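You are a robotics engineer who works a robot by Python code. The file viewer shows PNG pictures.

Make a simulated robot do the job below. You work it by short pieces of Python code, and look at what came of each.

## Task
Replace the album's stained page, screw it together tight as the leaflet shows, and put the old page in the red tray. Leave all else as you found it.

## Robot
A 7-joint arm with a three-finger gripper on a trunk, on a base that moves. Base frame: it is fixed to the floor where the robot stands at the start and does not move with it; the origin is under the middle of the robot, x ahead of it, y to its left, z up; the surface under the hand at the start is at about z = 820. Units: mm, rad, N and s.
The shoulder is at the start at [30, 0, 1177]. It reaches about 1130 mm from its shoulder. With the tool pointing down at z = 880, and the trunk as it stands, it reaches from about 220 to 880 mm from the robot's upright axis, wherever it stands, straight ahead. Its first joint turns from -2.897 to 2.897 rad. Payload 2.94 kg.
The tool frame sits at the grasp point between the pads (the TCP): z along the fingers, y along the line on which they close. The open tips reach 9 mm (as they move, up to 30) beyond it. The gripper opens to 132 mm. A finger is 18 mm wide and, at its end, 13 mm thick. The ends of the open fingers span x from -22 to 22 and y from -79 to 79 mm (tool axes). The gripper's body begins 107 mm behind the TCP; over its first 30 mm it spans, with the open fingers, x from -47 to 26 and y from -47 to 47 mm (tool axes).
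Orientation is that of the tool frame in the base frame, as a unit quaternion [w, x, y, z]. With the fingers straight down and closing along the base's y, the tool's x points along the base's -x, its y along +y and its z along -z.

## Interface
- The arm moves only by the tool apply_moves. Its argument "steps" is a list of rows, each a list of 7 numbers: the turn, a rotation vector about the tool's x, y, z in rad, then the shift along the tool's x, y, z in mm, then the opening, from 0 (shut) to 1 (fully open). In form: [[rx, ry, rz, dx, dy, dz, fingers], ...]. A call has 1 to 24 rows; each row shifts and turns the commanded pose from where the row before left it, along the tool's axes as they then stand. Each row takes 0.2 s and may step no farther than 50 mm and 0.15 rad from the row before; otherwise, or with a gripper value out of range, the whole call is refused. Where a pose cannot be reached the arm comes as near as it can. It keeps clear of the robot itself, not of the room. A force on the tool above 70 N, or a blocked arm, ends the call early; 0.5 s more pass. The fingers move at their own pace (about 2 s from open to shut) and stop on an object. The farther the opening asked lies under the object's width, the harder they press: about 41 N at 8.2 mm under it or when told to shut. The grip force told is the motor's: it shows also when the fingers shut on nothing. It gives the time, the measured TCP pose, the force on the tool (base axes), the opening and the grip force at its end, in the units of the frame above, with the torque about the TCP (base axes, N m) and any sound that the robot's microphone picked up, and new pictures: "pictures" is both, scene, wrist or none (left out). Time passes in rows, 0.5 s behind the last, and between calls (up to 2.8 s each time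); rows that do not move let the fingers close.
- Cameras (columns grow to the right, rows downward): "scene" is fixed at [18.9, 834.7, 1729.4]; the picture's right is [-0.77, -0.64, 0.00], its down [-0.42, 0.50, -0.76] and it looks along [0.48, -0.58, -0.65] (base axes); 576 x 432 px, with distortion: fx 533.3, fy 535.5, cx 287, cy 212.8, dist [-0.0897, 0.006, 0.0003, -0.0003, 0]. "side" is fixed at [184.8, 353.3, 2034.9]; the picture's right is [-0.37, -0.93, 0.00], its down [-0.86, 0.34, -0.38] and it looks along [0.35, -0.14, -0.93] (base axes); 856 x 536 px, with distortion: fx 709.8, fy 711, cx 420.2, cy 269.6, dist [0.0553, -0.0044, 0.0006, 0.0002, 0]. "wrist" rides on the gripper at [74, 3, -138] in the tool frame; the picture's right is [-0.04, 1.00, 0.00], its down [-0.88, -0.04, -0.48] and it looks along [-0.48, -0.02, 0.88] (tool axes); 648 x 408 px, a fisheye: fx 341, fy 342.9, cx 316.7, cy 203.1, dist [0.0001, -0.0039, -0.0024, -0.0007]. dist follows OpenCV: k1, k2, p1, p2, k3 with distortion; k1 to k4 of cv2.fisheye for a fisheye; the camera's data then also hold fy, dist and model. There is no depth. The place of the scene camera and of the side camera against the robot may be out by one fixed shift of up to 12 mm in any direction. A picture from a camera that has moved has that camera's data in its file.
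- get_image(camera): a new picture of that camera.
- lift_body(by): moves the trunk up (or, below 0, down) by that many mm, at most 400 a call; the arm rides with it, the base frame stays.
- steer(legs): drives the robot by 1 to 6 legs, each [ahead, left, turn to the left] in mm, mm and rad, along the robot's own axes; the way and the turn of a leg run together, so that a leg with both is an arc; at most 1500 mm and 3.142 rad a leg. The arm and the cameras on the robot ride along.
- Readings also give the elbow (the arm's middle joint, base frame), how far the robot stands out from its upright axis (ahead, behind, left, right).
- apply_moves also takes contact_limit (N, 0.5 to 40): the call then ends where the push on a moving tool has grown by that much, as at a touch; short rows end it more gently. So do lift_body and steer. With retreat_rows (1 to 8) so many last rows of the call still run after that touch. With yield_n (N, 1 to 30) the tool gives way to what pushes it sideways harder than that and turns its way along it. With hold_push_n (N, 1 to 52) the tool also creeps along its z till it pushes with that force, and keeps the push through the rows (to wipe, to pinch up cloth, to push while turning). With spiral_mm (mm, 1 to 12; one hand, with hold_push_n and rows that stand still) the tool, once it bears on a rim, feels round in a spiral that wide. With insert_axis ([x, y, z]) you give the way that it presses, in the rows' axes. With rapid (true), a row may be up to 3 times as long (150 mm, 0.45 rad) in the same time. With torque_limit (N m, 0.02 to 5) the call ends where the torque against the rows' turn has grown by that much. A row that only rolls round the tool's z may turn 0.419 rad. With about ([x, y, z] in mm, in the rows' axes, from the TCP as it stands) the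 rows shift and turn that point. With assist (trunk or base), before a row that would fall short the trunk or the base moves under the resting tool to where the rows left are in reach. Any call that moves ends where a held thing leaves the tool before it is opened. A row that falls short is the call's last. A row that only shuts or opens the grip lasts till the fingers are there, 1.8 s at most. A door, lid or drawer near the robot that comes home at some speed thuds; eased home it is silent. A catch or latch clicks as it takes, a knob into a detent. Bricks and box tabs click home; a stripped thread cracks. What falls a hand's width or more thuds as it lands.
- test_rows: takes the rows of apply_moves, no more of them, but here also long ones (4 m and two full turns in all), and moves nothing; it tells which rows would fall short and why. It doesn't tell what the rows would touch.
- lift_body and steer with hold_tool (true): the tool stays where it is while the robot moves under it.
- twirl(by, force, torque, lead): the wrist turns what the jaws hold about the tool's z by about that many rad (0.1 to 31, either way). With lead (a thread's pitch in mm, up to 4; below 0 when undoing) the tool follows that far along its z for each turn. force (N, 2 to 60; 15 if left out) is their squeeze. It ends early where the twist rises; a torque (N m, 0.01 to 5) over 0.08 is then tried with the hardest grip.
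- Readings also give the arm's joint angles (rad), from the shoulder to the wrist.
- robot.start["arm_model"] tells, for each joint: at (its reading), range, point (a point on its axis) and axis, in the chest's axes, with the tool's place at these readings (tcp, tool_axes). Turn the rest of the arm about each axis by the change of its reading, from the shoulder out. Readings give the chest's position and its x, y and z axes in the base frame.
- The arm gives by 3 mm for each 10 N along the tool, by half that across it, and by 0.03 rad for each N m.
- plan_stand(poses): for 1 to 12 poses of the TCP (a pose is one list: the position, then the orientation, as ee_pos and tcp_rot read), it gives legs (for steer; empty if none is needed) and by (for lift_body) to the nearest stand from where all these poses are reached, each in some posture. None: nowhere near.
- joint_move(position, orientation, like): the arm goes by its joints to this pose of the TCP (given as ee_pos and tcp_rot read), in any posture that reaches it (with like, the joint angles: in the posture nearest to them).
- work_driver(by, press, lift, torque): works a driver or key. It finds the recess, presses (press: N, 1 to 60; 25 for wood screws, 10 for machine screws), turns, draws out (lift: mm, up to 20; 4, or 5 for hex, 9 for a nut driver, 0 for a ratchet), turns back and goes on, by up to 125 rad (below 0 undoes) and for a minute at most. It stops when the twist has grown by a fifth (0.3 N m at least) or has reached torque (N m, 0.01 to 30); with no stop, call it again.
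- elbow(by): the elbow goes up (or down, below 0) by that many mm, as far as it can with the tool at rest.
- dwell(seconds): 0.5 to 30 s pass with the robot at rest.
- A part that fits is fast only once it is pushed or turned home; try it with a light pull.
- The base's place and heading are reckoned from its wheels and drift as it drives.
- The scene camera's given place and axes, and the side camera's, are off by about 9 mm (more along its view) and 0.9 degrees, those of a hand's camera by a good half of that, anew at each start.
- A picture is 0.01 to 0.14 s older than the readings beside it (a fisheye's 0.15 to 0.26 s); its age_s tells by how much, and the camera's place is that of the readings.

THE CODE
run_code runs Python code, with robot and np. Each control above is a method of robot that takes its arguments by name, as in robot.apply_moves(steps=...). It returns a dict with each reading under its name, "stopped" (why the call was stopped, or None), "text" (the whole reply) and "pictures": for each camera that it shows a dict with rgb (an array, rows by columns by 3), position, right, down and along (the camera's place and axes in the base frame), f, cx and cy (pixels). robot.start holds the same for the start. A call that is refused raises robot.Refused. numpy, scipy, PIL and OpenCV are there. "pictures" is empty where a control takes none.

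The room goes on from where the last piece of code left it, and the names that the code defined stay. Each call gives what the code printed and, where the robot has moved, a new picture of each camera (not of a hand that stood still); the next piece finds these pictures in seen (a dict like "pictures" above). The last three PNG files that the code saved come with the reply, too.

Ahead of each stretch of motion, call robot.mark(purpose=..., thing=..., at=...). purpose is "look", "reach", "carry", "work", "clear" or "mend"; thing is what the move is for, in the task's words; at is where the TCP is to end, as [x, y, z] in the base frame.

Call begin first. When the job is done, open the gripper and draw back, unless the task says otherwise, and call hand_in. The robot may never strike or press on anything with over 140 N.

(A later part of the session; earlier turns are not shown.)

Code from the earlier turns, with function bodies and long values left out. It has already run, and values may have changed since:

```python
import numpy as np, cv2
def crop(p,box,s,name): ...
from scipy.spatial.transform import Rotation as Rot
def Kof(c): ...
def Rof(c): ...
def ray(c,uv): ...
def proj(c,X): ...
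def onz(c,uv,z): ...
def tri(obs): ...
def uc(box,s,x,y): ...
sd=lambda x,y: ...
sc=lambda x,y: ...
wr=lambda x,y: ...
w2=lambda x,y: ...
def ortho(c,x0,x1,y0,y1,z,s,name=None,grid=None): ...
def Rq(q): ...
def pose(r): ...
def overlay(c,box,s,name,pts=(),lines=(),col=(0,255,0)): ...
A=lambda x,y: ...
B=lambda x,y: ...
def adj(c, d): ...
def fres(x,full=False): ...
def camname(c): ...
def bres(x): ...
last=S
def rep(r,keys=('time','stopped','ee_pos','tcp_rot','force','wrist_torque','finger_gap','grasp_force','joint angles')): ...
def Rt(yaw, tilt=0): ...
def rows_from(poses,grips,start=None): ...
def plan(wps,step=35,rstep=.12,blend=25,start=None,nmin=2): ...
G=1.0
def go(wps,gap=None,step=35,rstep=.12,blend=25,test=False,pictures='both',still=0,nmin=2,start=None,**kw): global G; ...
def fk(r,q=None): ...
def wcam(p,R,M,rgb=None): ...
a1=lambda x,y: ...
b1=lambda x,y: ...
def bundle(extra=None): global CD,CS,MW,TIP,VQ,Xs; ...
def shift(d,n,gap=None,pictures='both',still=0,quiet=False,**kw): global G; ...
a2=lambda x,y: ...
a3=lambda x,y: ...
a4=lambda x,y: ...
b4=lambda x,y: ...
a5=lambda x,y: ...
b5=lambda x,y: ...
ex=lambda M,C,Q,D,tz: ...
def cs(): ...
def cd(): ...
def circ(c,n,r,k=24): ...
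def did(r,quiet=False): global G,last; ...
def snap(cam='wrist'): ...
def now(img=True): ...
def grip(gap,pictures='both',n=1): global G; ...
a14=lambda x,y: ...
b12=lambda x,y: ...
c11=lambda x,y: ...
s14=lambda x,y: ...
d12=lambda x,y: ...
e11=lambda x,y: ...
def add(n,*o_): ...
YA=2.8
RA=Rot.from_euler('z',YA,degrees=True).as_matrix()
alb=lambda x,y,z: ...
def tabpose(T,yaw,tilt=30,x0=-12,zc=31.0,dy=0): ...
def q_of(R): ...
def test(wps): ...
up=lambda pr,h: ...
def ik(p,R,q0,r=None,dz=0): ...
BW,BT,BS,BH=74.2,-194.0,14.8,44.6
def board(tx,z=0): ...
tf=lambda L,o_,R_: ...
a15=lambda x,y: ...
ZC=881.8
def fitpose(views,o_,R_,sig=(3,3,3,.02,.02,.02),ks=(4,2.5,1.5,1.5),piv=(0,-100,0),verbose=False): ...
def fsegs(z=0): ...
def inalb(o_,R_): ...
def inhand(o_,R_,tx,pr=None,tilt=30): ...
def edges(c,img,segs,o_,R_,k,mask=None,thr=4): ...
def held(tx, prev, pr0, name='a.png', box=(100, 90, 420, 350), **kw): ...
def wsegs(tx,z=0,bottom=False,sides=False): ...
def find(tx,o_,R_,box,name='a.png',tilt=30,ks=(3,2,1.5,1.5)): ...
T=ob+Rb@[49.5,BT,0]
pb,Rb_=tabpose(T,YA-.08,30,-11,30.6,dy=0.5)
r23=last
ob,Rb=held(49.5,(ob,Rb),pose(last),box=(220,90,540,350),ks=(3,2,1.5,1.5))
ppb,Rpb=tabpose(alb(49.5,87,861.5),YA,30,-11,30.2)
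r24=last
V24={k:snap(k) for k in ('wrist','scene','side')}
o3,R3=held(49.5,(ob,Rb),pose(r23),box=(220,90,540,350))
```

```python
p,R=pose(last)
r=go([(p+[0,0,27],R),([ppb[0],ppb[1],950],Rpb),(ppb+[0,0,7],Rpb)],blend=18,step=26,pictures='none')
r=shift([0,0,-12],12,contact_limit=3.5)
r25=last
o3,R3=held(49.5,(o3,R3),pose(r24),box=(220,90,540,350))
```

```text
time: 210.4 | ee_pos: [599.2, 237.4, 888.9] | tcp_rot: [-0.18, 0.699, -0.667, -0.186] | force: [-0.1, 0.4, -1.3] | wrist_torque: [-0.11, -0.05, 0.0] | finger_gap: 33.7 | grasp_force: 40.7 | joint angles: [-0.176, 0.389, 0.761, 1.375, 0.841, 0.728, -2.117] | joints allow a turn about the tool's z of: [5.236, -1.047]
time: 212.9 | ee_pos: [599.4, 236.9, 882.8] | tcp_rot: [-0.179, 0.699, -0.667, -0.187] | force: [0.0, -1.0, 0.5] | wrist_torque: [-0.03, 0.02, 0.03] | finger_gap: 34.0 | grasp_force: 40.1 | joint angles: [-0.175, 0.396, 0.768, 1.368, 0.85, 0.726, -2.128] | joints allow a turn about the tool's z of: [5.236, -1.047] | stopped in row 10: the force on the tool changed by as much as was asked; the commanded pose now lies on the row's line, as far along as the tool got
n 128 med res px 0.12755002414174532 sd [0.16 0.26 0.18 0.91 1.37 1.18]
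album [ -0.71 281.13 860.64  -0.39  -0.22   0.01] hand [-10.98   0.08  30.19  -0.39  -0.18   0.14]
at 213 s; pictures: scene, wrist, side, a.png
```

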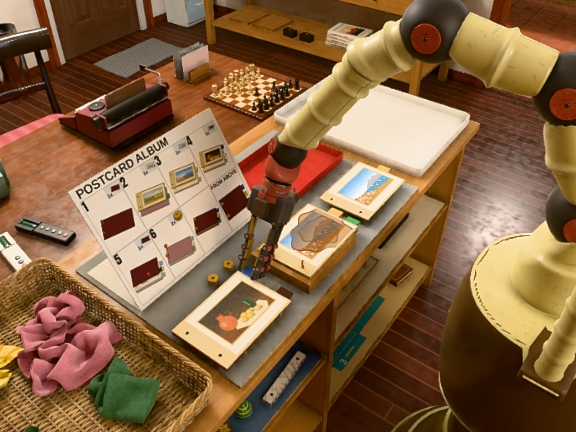

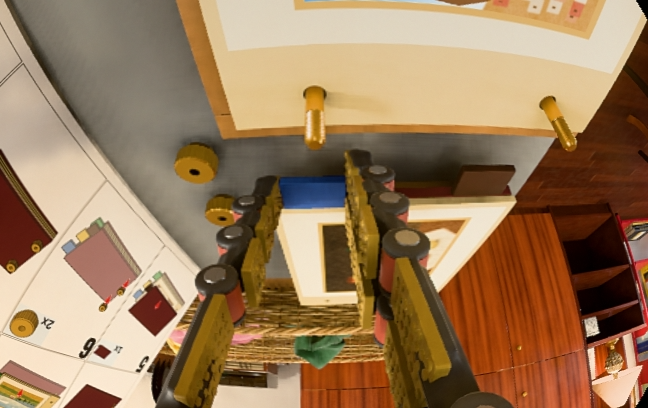

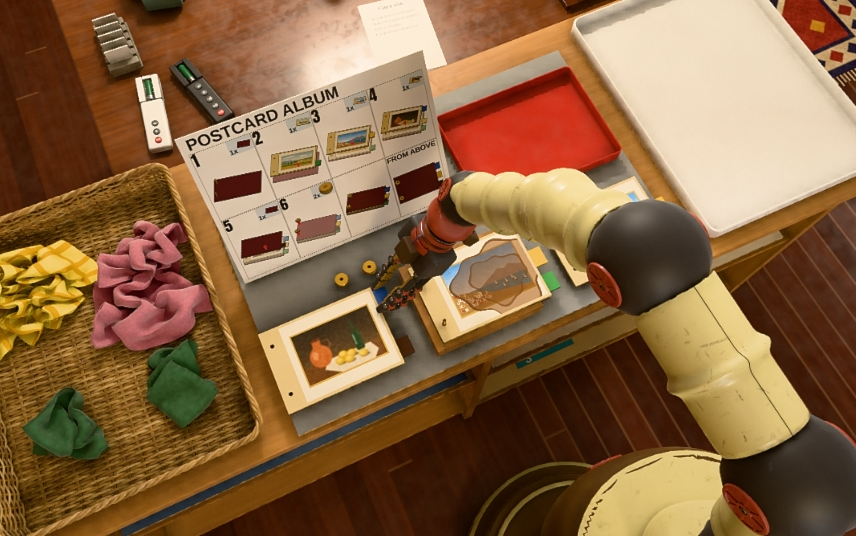

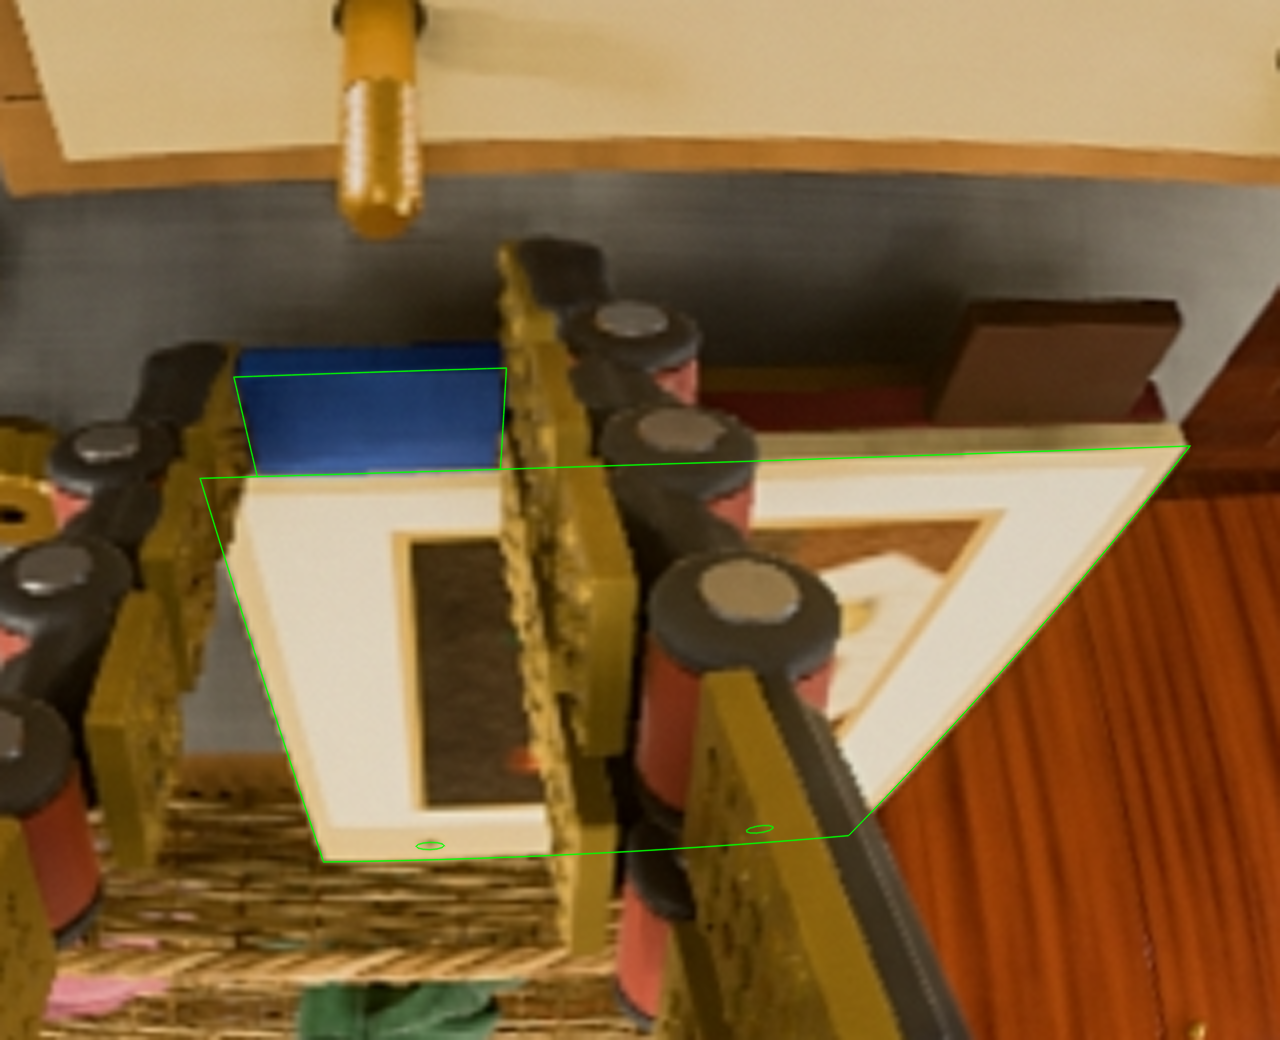

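```python
V25={k:snap(k) for k in ('wrist','scene','side')}; BLUE_PARK=(o3,R3)
robot.mark(purpose='clear',thing='top page (blue tab)',at=[599,237,948])
r=grip(37.8,pictures='none')
py,Ry=tabpose(alb(0,-194.8,ZC-12),YA-.1,22,-11.5,30.2,dy=.7)
robot.mark(purpose='reach',thing='stained page',at=list(map(float,py)))
p,R=pose(last)
r=go([(p+[0,0,65],R),(py+[0,-5,52],Ry),(py+[0,-3,16],Ry)],blend=20,step=36,still=1)
r26=last; V26={k:snap(k) for k in ('wrist','scene','side')}
ob,Rb=find(0,alb(0,0,ZC-12),RA,(160,90,480,350),tilt=22)
crop(V26['side'],(380,190,690,380),4,'b.png')
```

```text
time: 213.6 | ee_pos: [599.6, 237.1, 883.0] | tcp_rot: [-0.178, 0.699, -0.667, -0.188] | force: [-0.7, -0.1, 0.1] | mean force: [0.2, -0.35, -0.12] | wrist_torque: [-0.02, 0.0, -0.03] | finger_gap: 37.8 | grasp_force: 0.1 | joint angles: [-0.175, 0.398, 0.766, 1.367, 0.846, 0.728, -2.126] | joints allow a turn about the tool's z of: [5.236, -1.047]
time: 217.5 | ee_pos: [564.6, -46.3, 907.9] | tcp_rot: [-0.133, 0.71, -0.678, -0.138] | force: [-0.4, 0.5, 0.7] | wrist_torque: [0.02, 0.03, -0.03] | finger_gap: 37.8 | grasp_force: 0.0 | joint angles: [0.269, 0.281, 0.764, 1.463, 0.511, 0.824, -2.276] | joints allow a turn about the tool's z of: [5.236, -0.698]
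n 113 med res px 0.2344853573818377 sd [0.07 0.2  0.18 0.77 1.62 1.45]
album [  0.7    0.01 869.64  -0.21  -0.02  -0.14] hand [-8.7   0.13 44.05 -0.3   0.08  0.04]
at 218 s; pictures: scene, wrist, side, a.png, b.png
```

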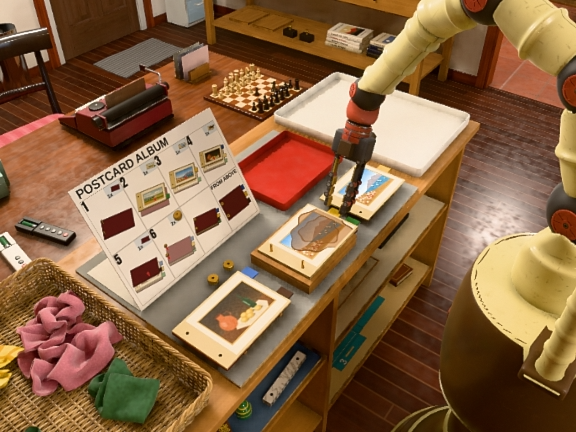

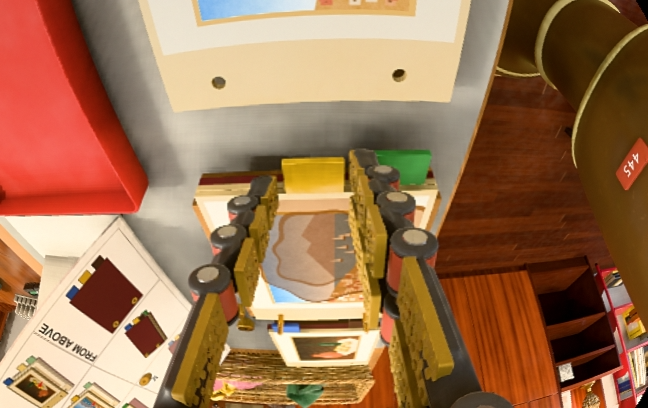

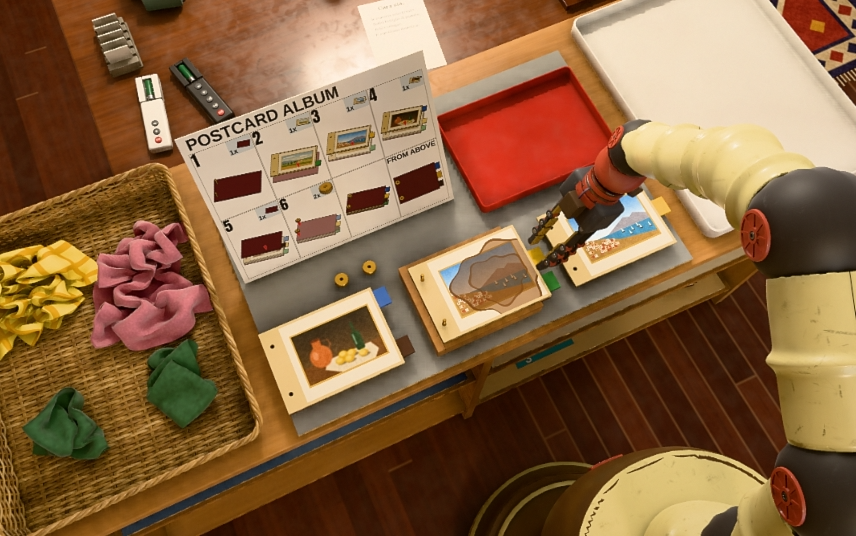

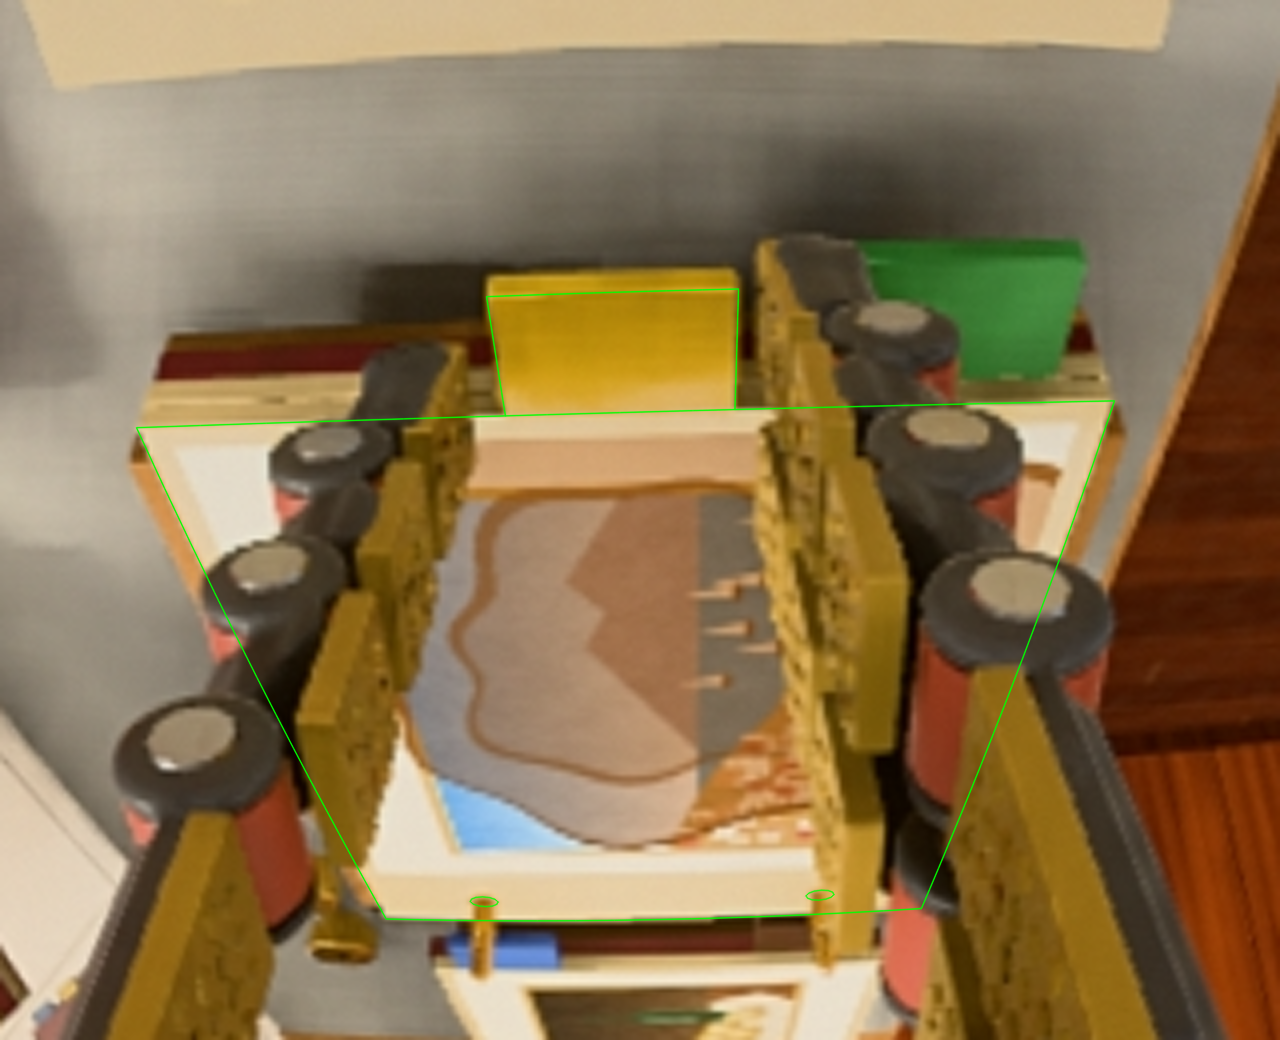

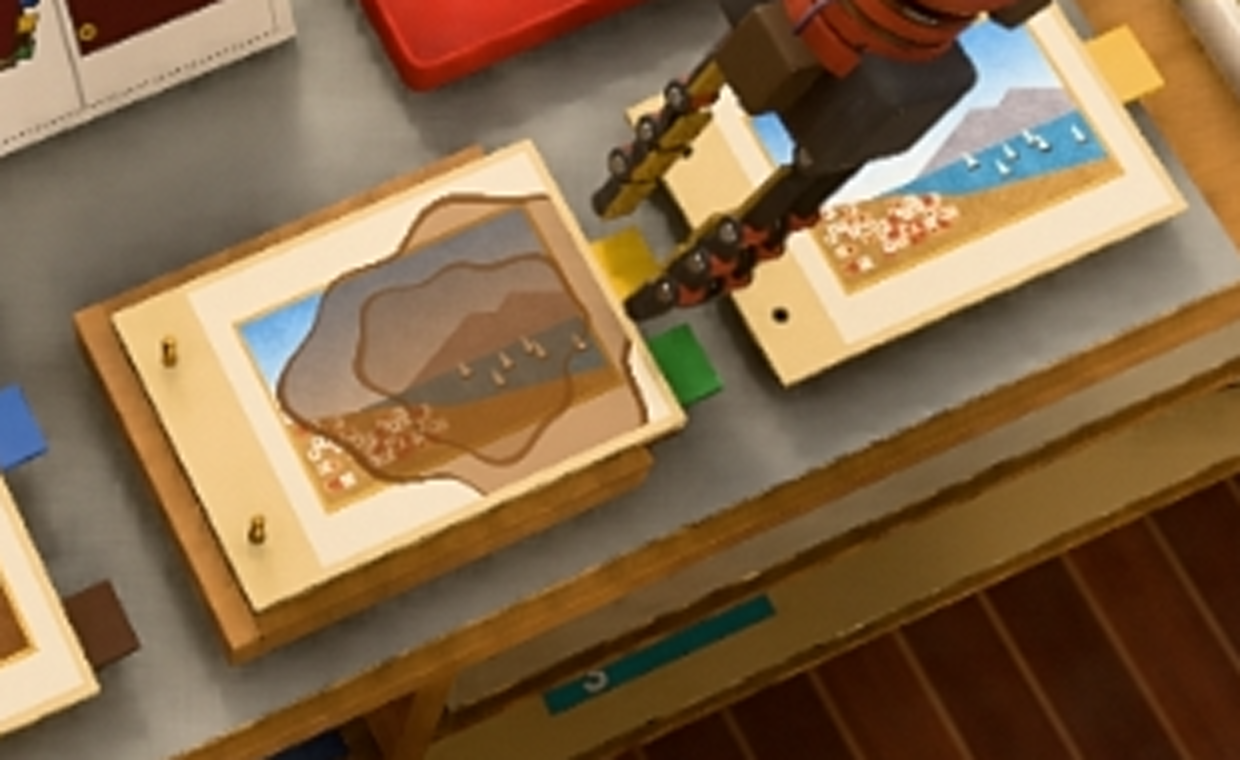

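```python
def movein(ob,Rb,tx,tilt,aim=(-11.3,.45,30.2)):
    h=inhand(ob,Rb,tx,tilt=tilt)[:3]; d=h-np.array(aim); w=np.array([.2,.3,.25,.12,.07,.06])
    rows=[[0,0,0,float(d[0]*a),float(d[1]*b),float(d[2]*a),G] for a,b in zip(w,[.7,.3,0,0,0,0])]
    return did(robot.apply_moves(steps=rows,contact_limit=3,pictures='none'))
r=movein(ob,Rb,0,22)
ob,Rb=find(0,ob,Rb,(160,90,480,350),tilt=22)
h=inhand(ob,Rb,0,tilt=22)
if h[2]<31.3 and abs(h[1])<1.5 and -13.5<h[0]<-9.5:
    r=grip(0,n=2); r27=last; V27={k:snap(k) for k in ('wrist','scene','side')}
    ob,Rb=held(0,(ob,Rb),pose(last),box=(160,90,480,350),ks=(3,2,1.5,1.5))
```

```text
time: 219.0 | ee_pos: [563.9, -44.1, 894.5] | tcp_rot: [-0.132, 0.71, -0.677, -0.139] | force: [0.1, -0.9, -1.0] | wrist_torque: [0.02, 0.0, 0.0] | finger_gap: 37.8 | grasp_force: 0.0 | joint angles: [0.265, 0.298, 0.777, 1.454, 0.522, 0.803, -2.288] | joints allow a turn about the tool's z of: [5.236, -0.698]
n 94 med res px 0.2784792196246963 sd [0.11 0.21 0.17 0.81 1.89 1.21]
album [ -1.2   -0.43 868.46  -0.19  -0.05  -0.1 ] hand [-10.78   1.16  31.79  -0.31  -0.09  -0.03]
at 219 s; pictures: scene, wrist, side, a.png
```

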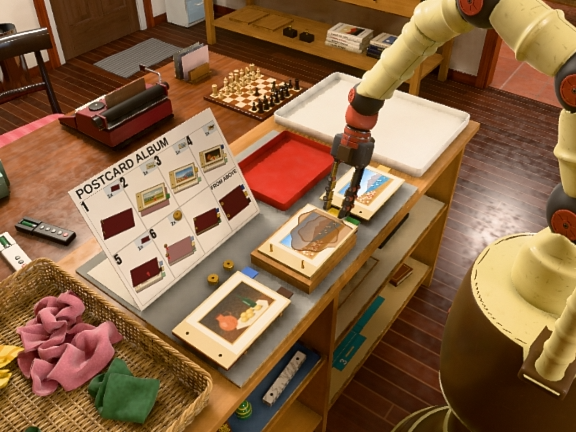

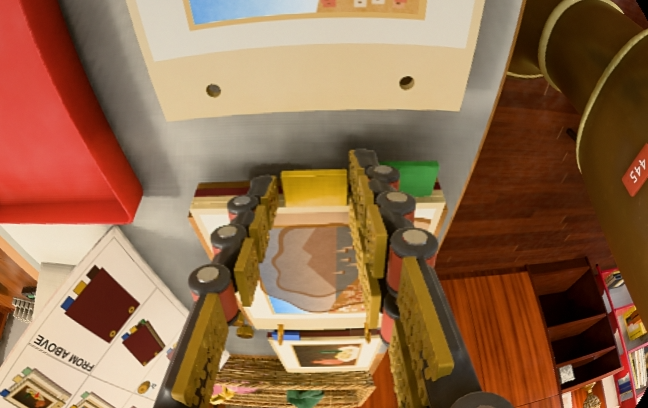

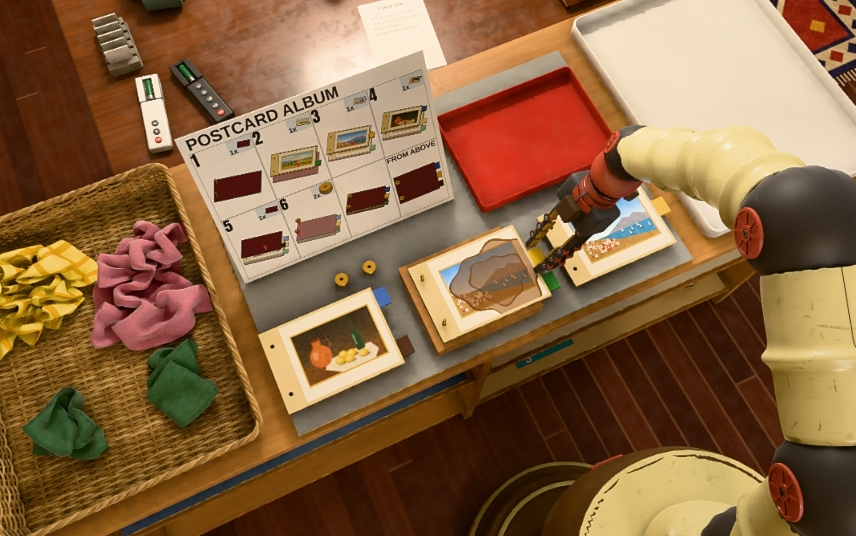

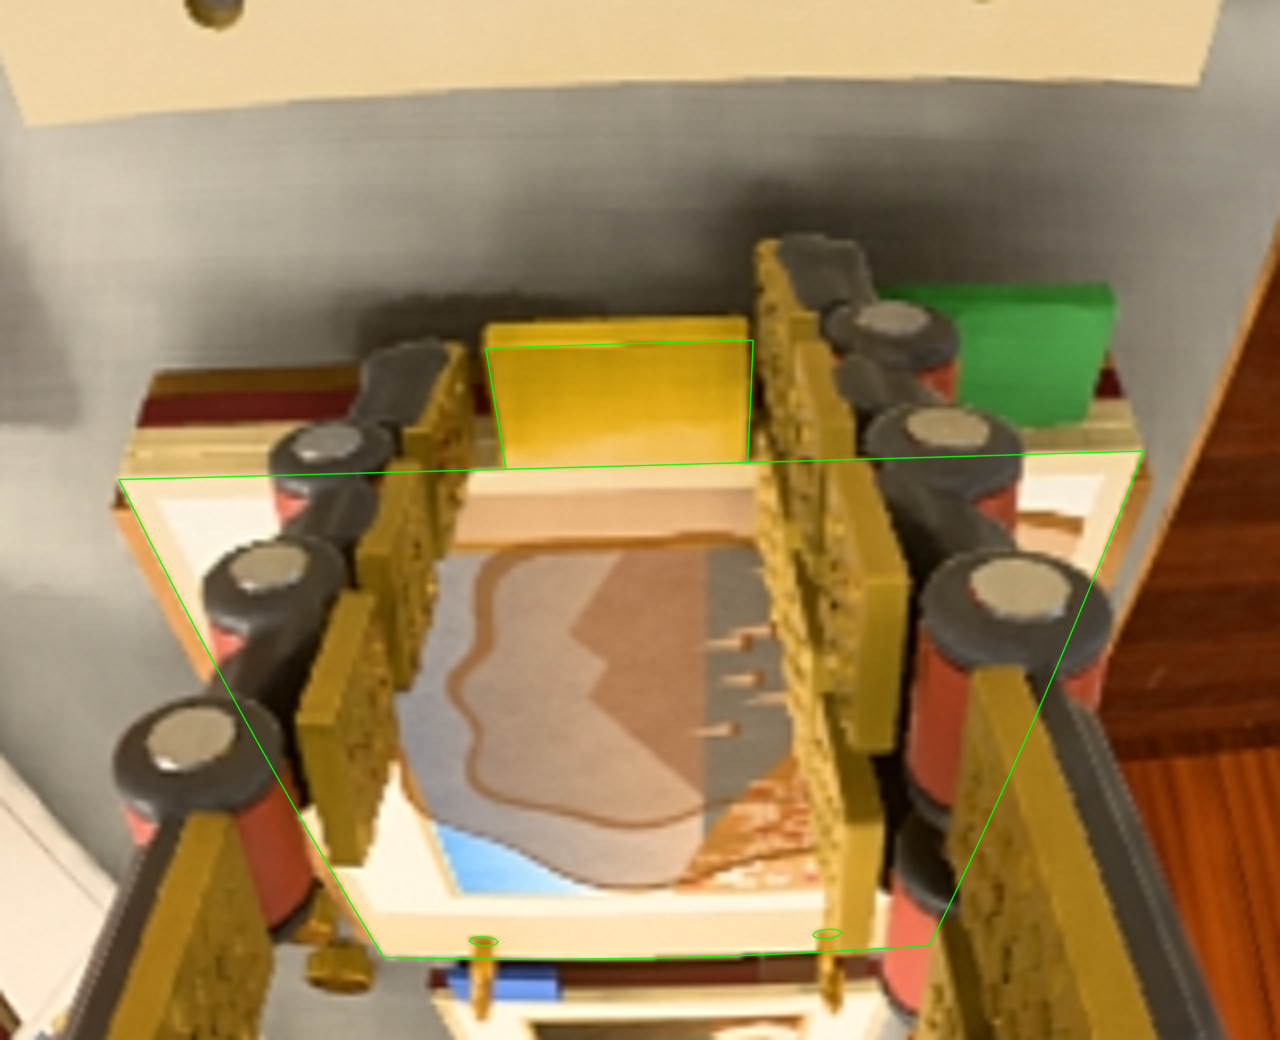

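```python
R=pose(last)[1]
r=shift(R@[0.3,0.3,1.6],1,pictures='none')
r=grip(0,n=2); r27=last; V27={k:snap(k) for k in ('wrist','scene','side')}
ob,Rb=held(0,(ob,Rb),pose(last),box=(160,90,480,350),ks=(3,2,1.5,1.5))
ptr,Rtr=tabpose([806,-222,845],YA,22,-11,30.3)
if 33<r['finger_gap']<35 and np.linalg.norm(r['mean force'])<3:
    robot.mark(purpose='carry',thing='stained page',at=list(map(float,ptr)))
    r=shift([0,0,32],10,contact_limit=6,still=2)
    r28=last; V28={k:snap(k) for k in ('wrist','scene','side')}
    o3,R3=held(0,(ob,Rb),pose(r27),box=(160,90,480,350))
    overlay({**CS,'rgb':V28['scene']['rgb']},(240,180,390,300),8,'b.png',lines=tf(board(0),o3,R3));
```

```text
time: 219.4 | ee_pos: [564.8, -44.6, 894.0] | tcp_rot: [-0.133, 0.71, -0.678, -0.138] | force: [-0.5, -0.7, 3.6] | wrist_torque: [0.05, 0.07, 0.01] | finger_gap: 37.8 | grasp_force: 0.1 | joint angles: [0.265, 0.298, 0.778, 1.454, 0.524, 0.803, -2.29] | joints allow a turn about the tool's z of: [5.236, -0.698]
time: 220.8 | ee_pos: [564.8, -44.7, 894.2] | tcp_rot: [-0.133, 0.709, -0.678, -0.14] | force: [-1.5, -1.6, 2.2] | mean force: [-0.55, -0.73, 1.52] | wrist_torque: [-0.02, 0.01, 0.01] | finger_gap: 33.4 | grasp_force: 41.4 | joint angles: [0.267, 0.302, 0.777, 1.45, 0.522, 0.805, -2.288] | joints allow a turn about the tool's z of: [5.236, -0.698]
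n 84 med res px 0.3283580794623673 sd [0.21 0.29 0.25 0.93 2.32 1.61]
album [  1.84   3.5  868.93   0.56  -0.58  -1.2 ] hand [-14.29   2.78  35.22   8.29  -0.59  -1.02]
time: 223.4 | ee_pos: [564.6, -44.3, 925.5] | tcp_rot: [-0.13, 0.711, -0.677, -0.138] | force: [-0.1, 0.5, -1.4] | mean force: [0.04, 0.36, -0.72] | wrist_torque: [-0.12, -0.01, 0.0] | finger_gap: 33.4 | grasp_force: 41.2 | joint angles: [0.264, 0.255, 0.752, 1.475, 0.497, 0.845, -2.251] | joints allow a turn about the tool's z of: [5.236, -0.698]
n 102 med res px 0.44030752425263064 sd [0.26 0.33 0.28 0.99 3.38 1.86]
album [  1.24   5.32 897.99   0.08  -0.01  -1.03] hand [-15.62   2.5   36.21   8.22  -0.04  -1.07]
at 223 s; pictures: scene, wrist, side, a.png, b.png
```

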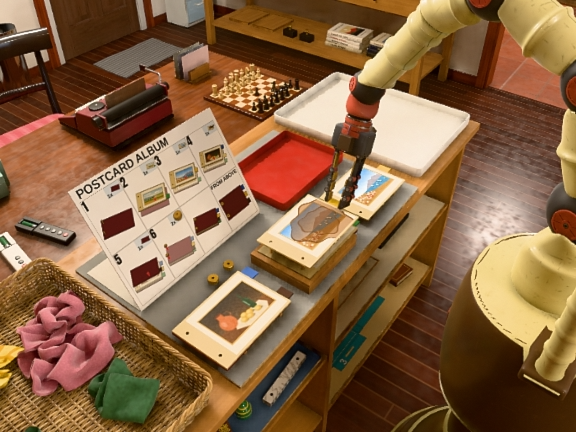

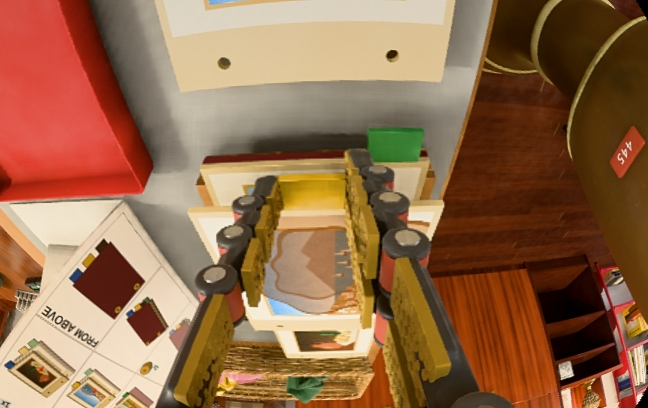

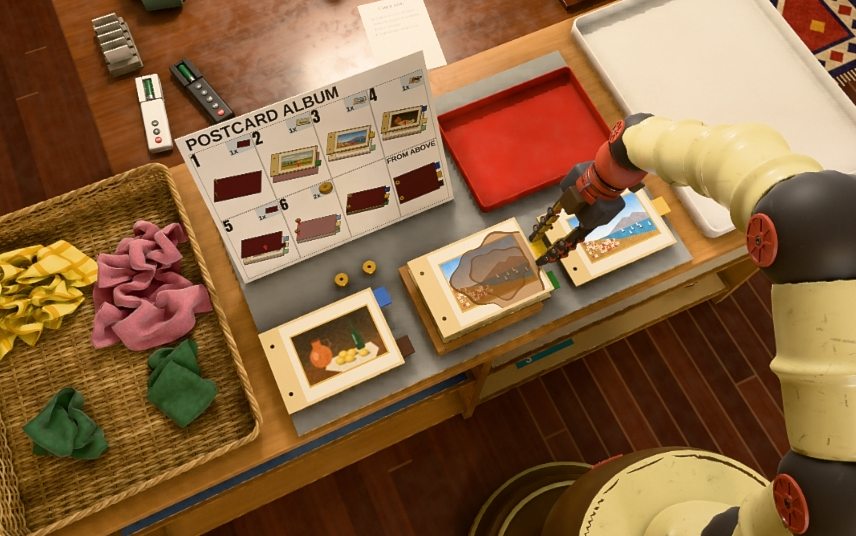

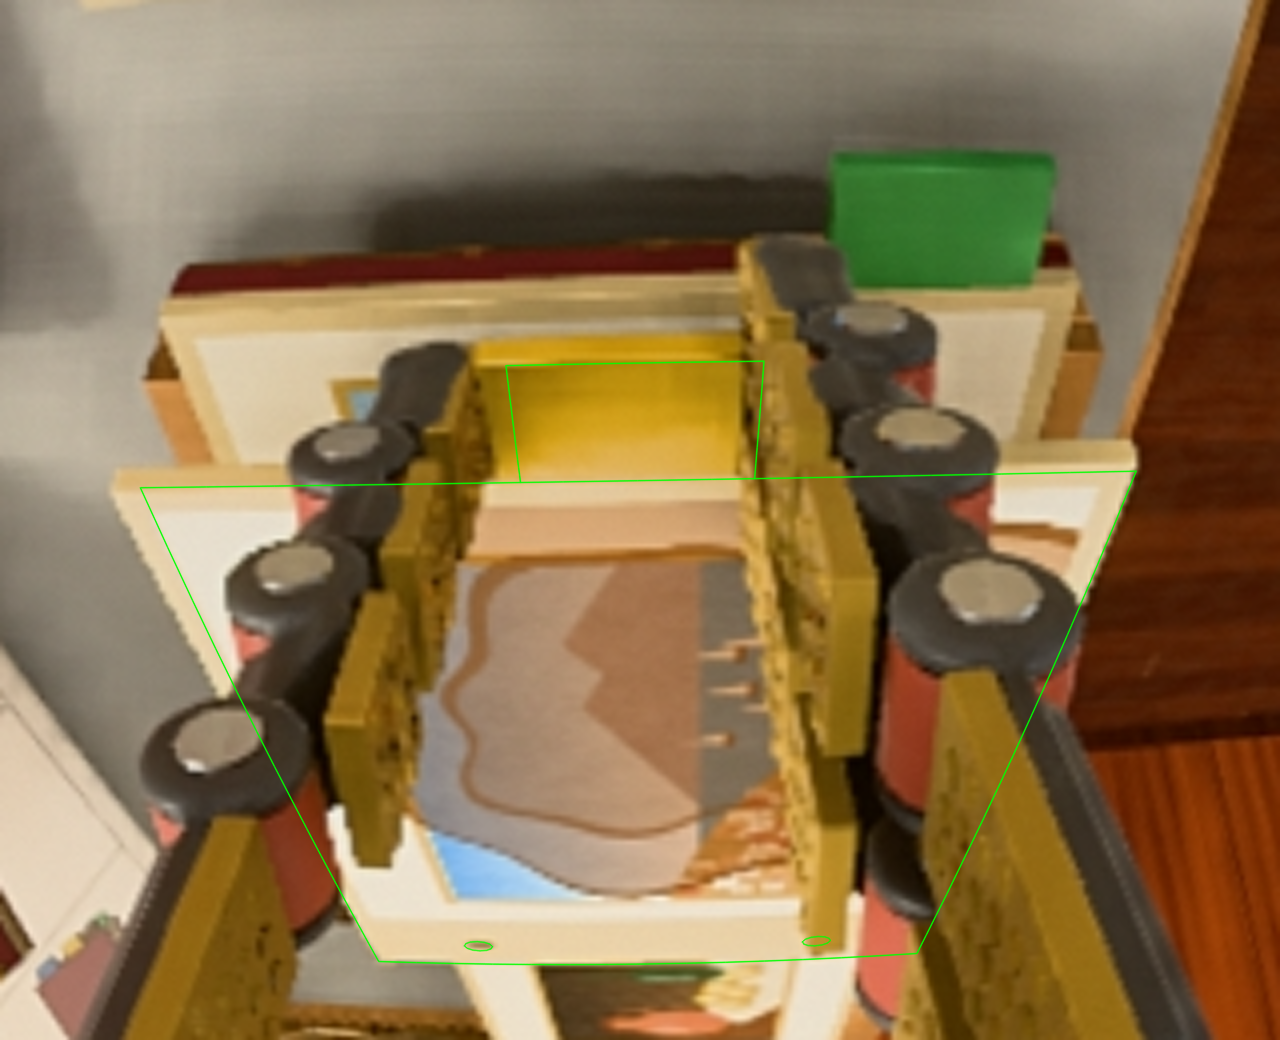

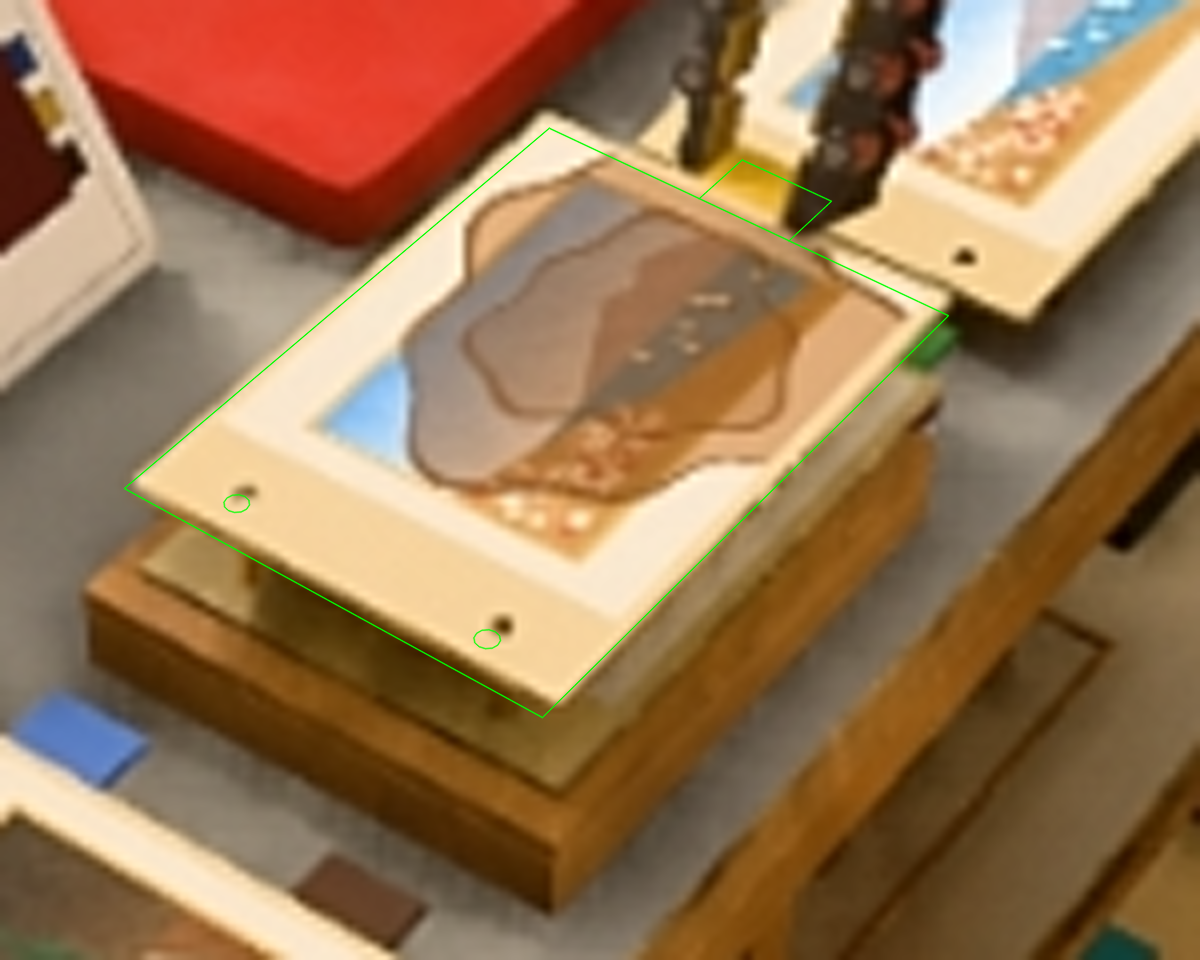

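```python
ptr,Rtr=tabpose([803,-213,843],YA,20.8,-11,30.3)
robot.mark(purpose='carry',thing='stained page',at=list(map(float,ptr)))
p,R=pose(last)
W=[(p+[0,0,14],R),([605,ptr[1]+6,938],R),([ptr[0],ptr[1],922],Rtr),(ptr+[0,0,9],Rtr)]
ps=plan(W,28,.12,45); print(len(ps)); print(np.array([q+[75,235,0] for q,_ in ps]).round().tolist())
go(W,step=28,blend=45,test=True)
r=go(W,step=28,blend=45)
crop(snap('side'),(420,40,660,230),5,'a.png'); crop(snap('scene'),(210,100,370,230),7,'b.png')
```

```text
18
[[640.0, 191.0, 934.0], [643.0, 177.0, 939.0], [649.0, 150.0, 939.0], [655.0, 122.0, 939.0], [661.0, 95.0, 939.0], [667.0, 68.0, 938.0], [673.0, 41.0, 938.0], [685.0, 21.0, 937.0], [704.0, 9.0, 936.0], [729.0, 5.0, 934.0], [757.0, 5.0, 932.0], [785.0, 4.0, 930.0], [813.0, 3.0, 927.0], [841.0, 2.0, 925.0], [867.0, 1.0, 921.0], [879.0, 1.0, 904.0], [879.0, 1.0, 885.0], [879.0, 1.0, 876.0]]
18 every row is in reach
time: 228.2 | ee_pos: [804.1, -235.0, 875.3] | tcp_rot: [-0.125, 0.712, -0.678, -0.133] | force: [-0.7, 0.4, -0.4] | wrist_torque: [-0.13, -0.03, -0.02] | finger_gap: 33.4 | grasp_force: 41.0 | joint angles: [0.403, 1.229, 0.208, 0.497, 0.335, 1.381, -2.115] | joints allow a turn about the tool's z of: [5.061, -0.873]
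at 228 s; pictures: scene, wrist, side, a.png, b.png
```

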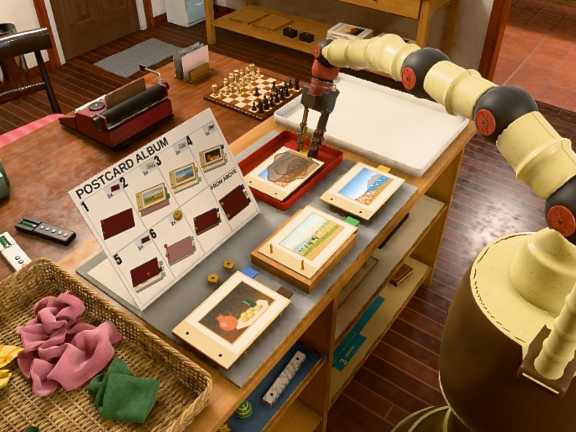

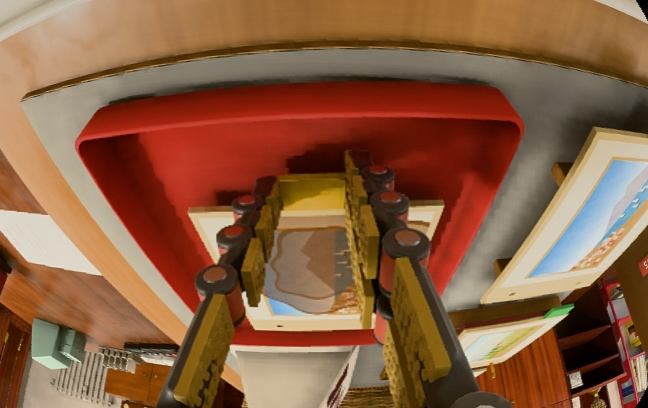

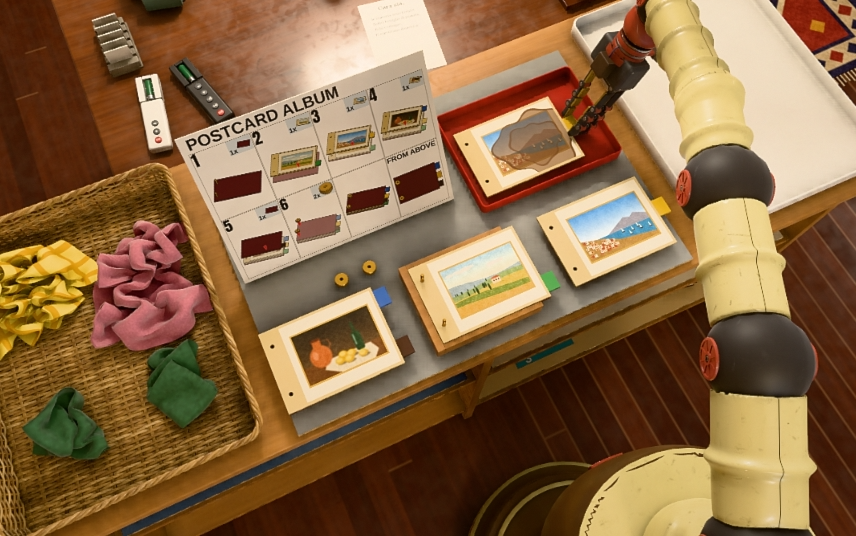

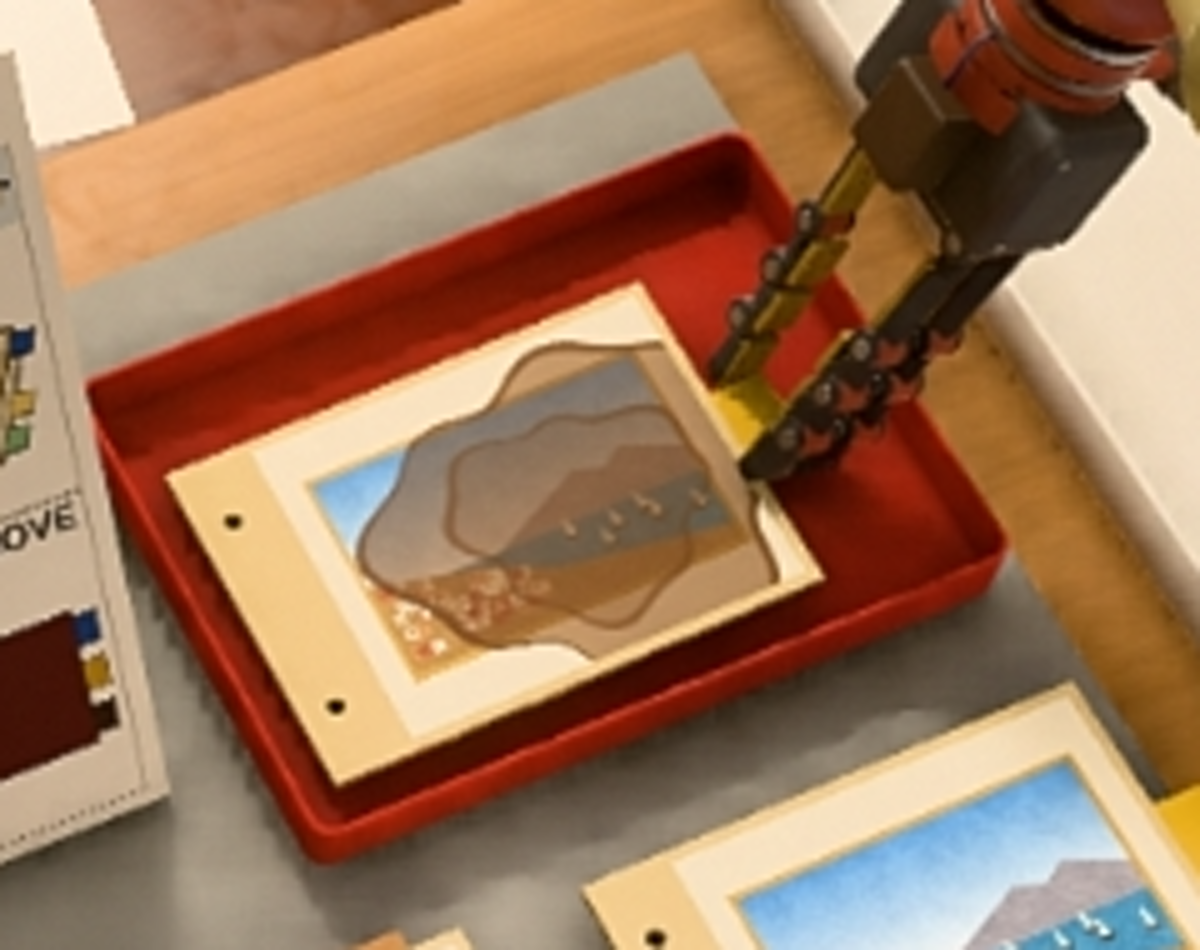

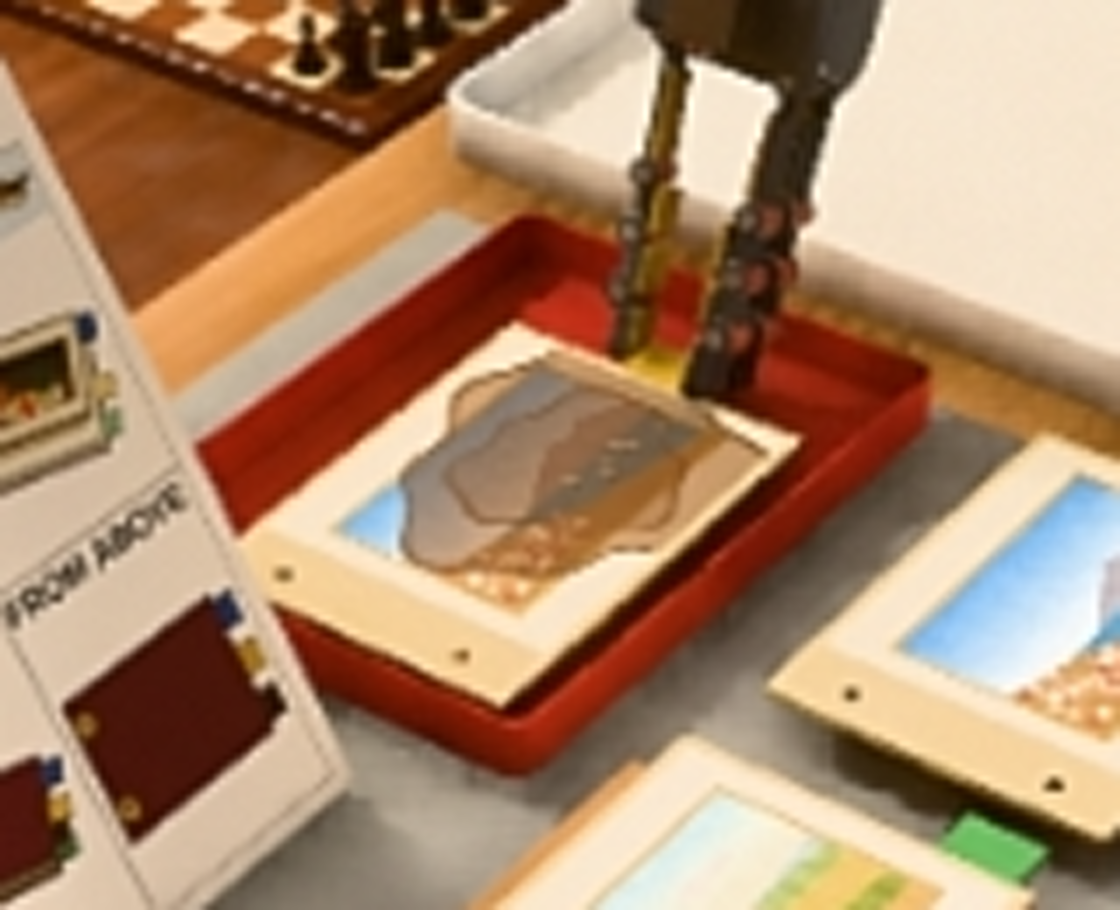

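```python
V29={k:snap(k) for k in ('wrist','scene','side')}
r=shift([0,0,-18],15,contact_limit=3,pictures='none')
assert r['stopped'] or 'stopped' in r['text']
robot.mark(purpose='clear',thing='stained page',at=[804,-235,915])
r=grip(41,n=2,pictures='none')
ON=np.array([567.4,-88.9,854.3]); RN=Rot.from_euler('z',2.9,degrees=True).as_matrix()
pn,Rn=tabpose(ON+RN@[0,BT,0],2.8,30,-11.3,30.2,dy=.3)
robot.mark(purpose='reach',thing='new page',at=list(map(float,pn)))
p,R=pose(last)
r=go([(p+[0,0,50],R),(pn+[0,-4,42],Rn),(pn+[0,-2,16],Rn)],blend=18,step=32,still=1)
r30=last; V30={k:snap(k) for k in ('wrist','scene','side')}
ob,Rb=find(0,ON,RN,(160,90,480,350),ks=(4,2.5,1.5,1.5))
crop(V30['side'],(420,40,720,300),4,'b.png')
```

```text
time: 230.3 | ee_pos: [805.0, -235.3, 870.4] | tcp_rot: [-0.125, 0.712, -0.678, -0.133] | force: [0.5, -1.0, -0.1] | wrist_torque: [-0.17, -0.02, 0.03] | finger_gap: 33.4 | grasp_force: 40.9 | joint angles: [0.401, 1.243, 0.204, 0.49, 0.335, 1.377, -2.115] | joints allow a turn about the tool's z of: [5.061, -0.873] | stopped in row 8: the force on the tool changed by as much as was asked; the commanded pose now lies on the row's line, as far along as the tool got
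time: 231.3 | ee_pos: [805.2, -235.1, 870.6] | tcp_rot: [-0.127, 0.712, -0.678, -0.133] | force: [-0.1, 1.0, 1.5] | mean force: [0.63, -0.1, 1.23] | wrist_torque: [0.0, 0.04, -0.04] | finger_gap: 41.3 | grasp_force: 0.3 | joint angles: [0.403, 1.243, 0.204, 0.49, 0.339, 1.377, -2.119] | joints allow a turn about the tool's z of: [5.061, -0.873]
time: 234.9 | ee_pos: [577.9, -308.5, 888.9] | tcp_rot: [-0.177, 0.7, -0.667, -0.186] | force: [0.1, -0.8, 0.7] | wrist_torque: [0.0, 0.02, -0.01] | finger_gap: 41.3 | grasp_force: 0.0 | joint angles: [0.674, 0.703, 0.564, 1.042, 0.41, 1.218, -2.513] | joints allow a turn about the tool's z of: [5.411, -0.524]
n 96 med res px 0.34054059908662715 sd [0.07 0.21 0.16 0.85 1.7  2.4 ]
album [  -2.05 -262.28  852.28   -0.5    -0.73    0.92] hand [-4.31 -0.35 42.67 -0.24 -0.75  0.95]
at 235 s; pictures: scene, wrist, side, a.png, b.png
```

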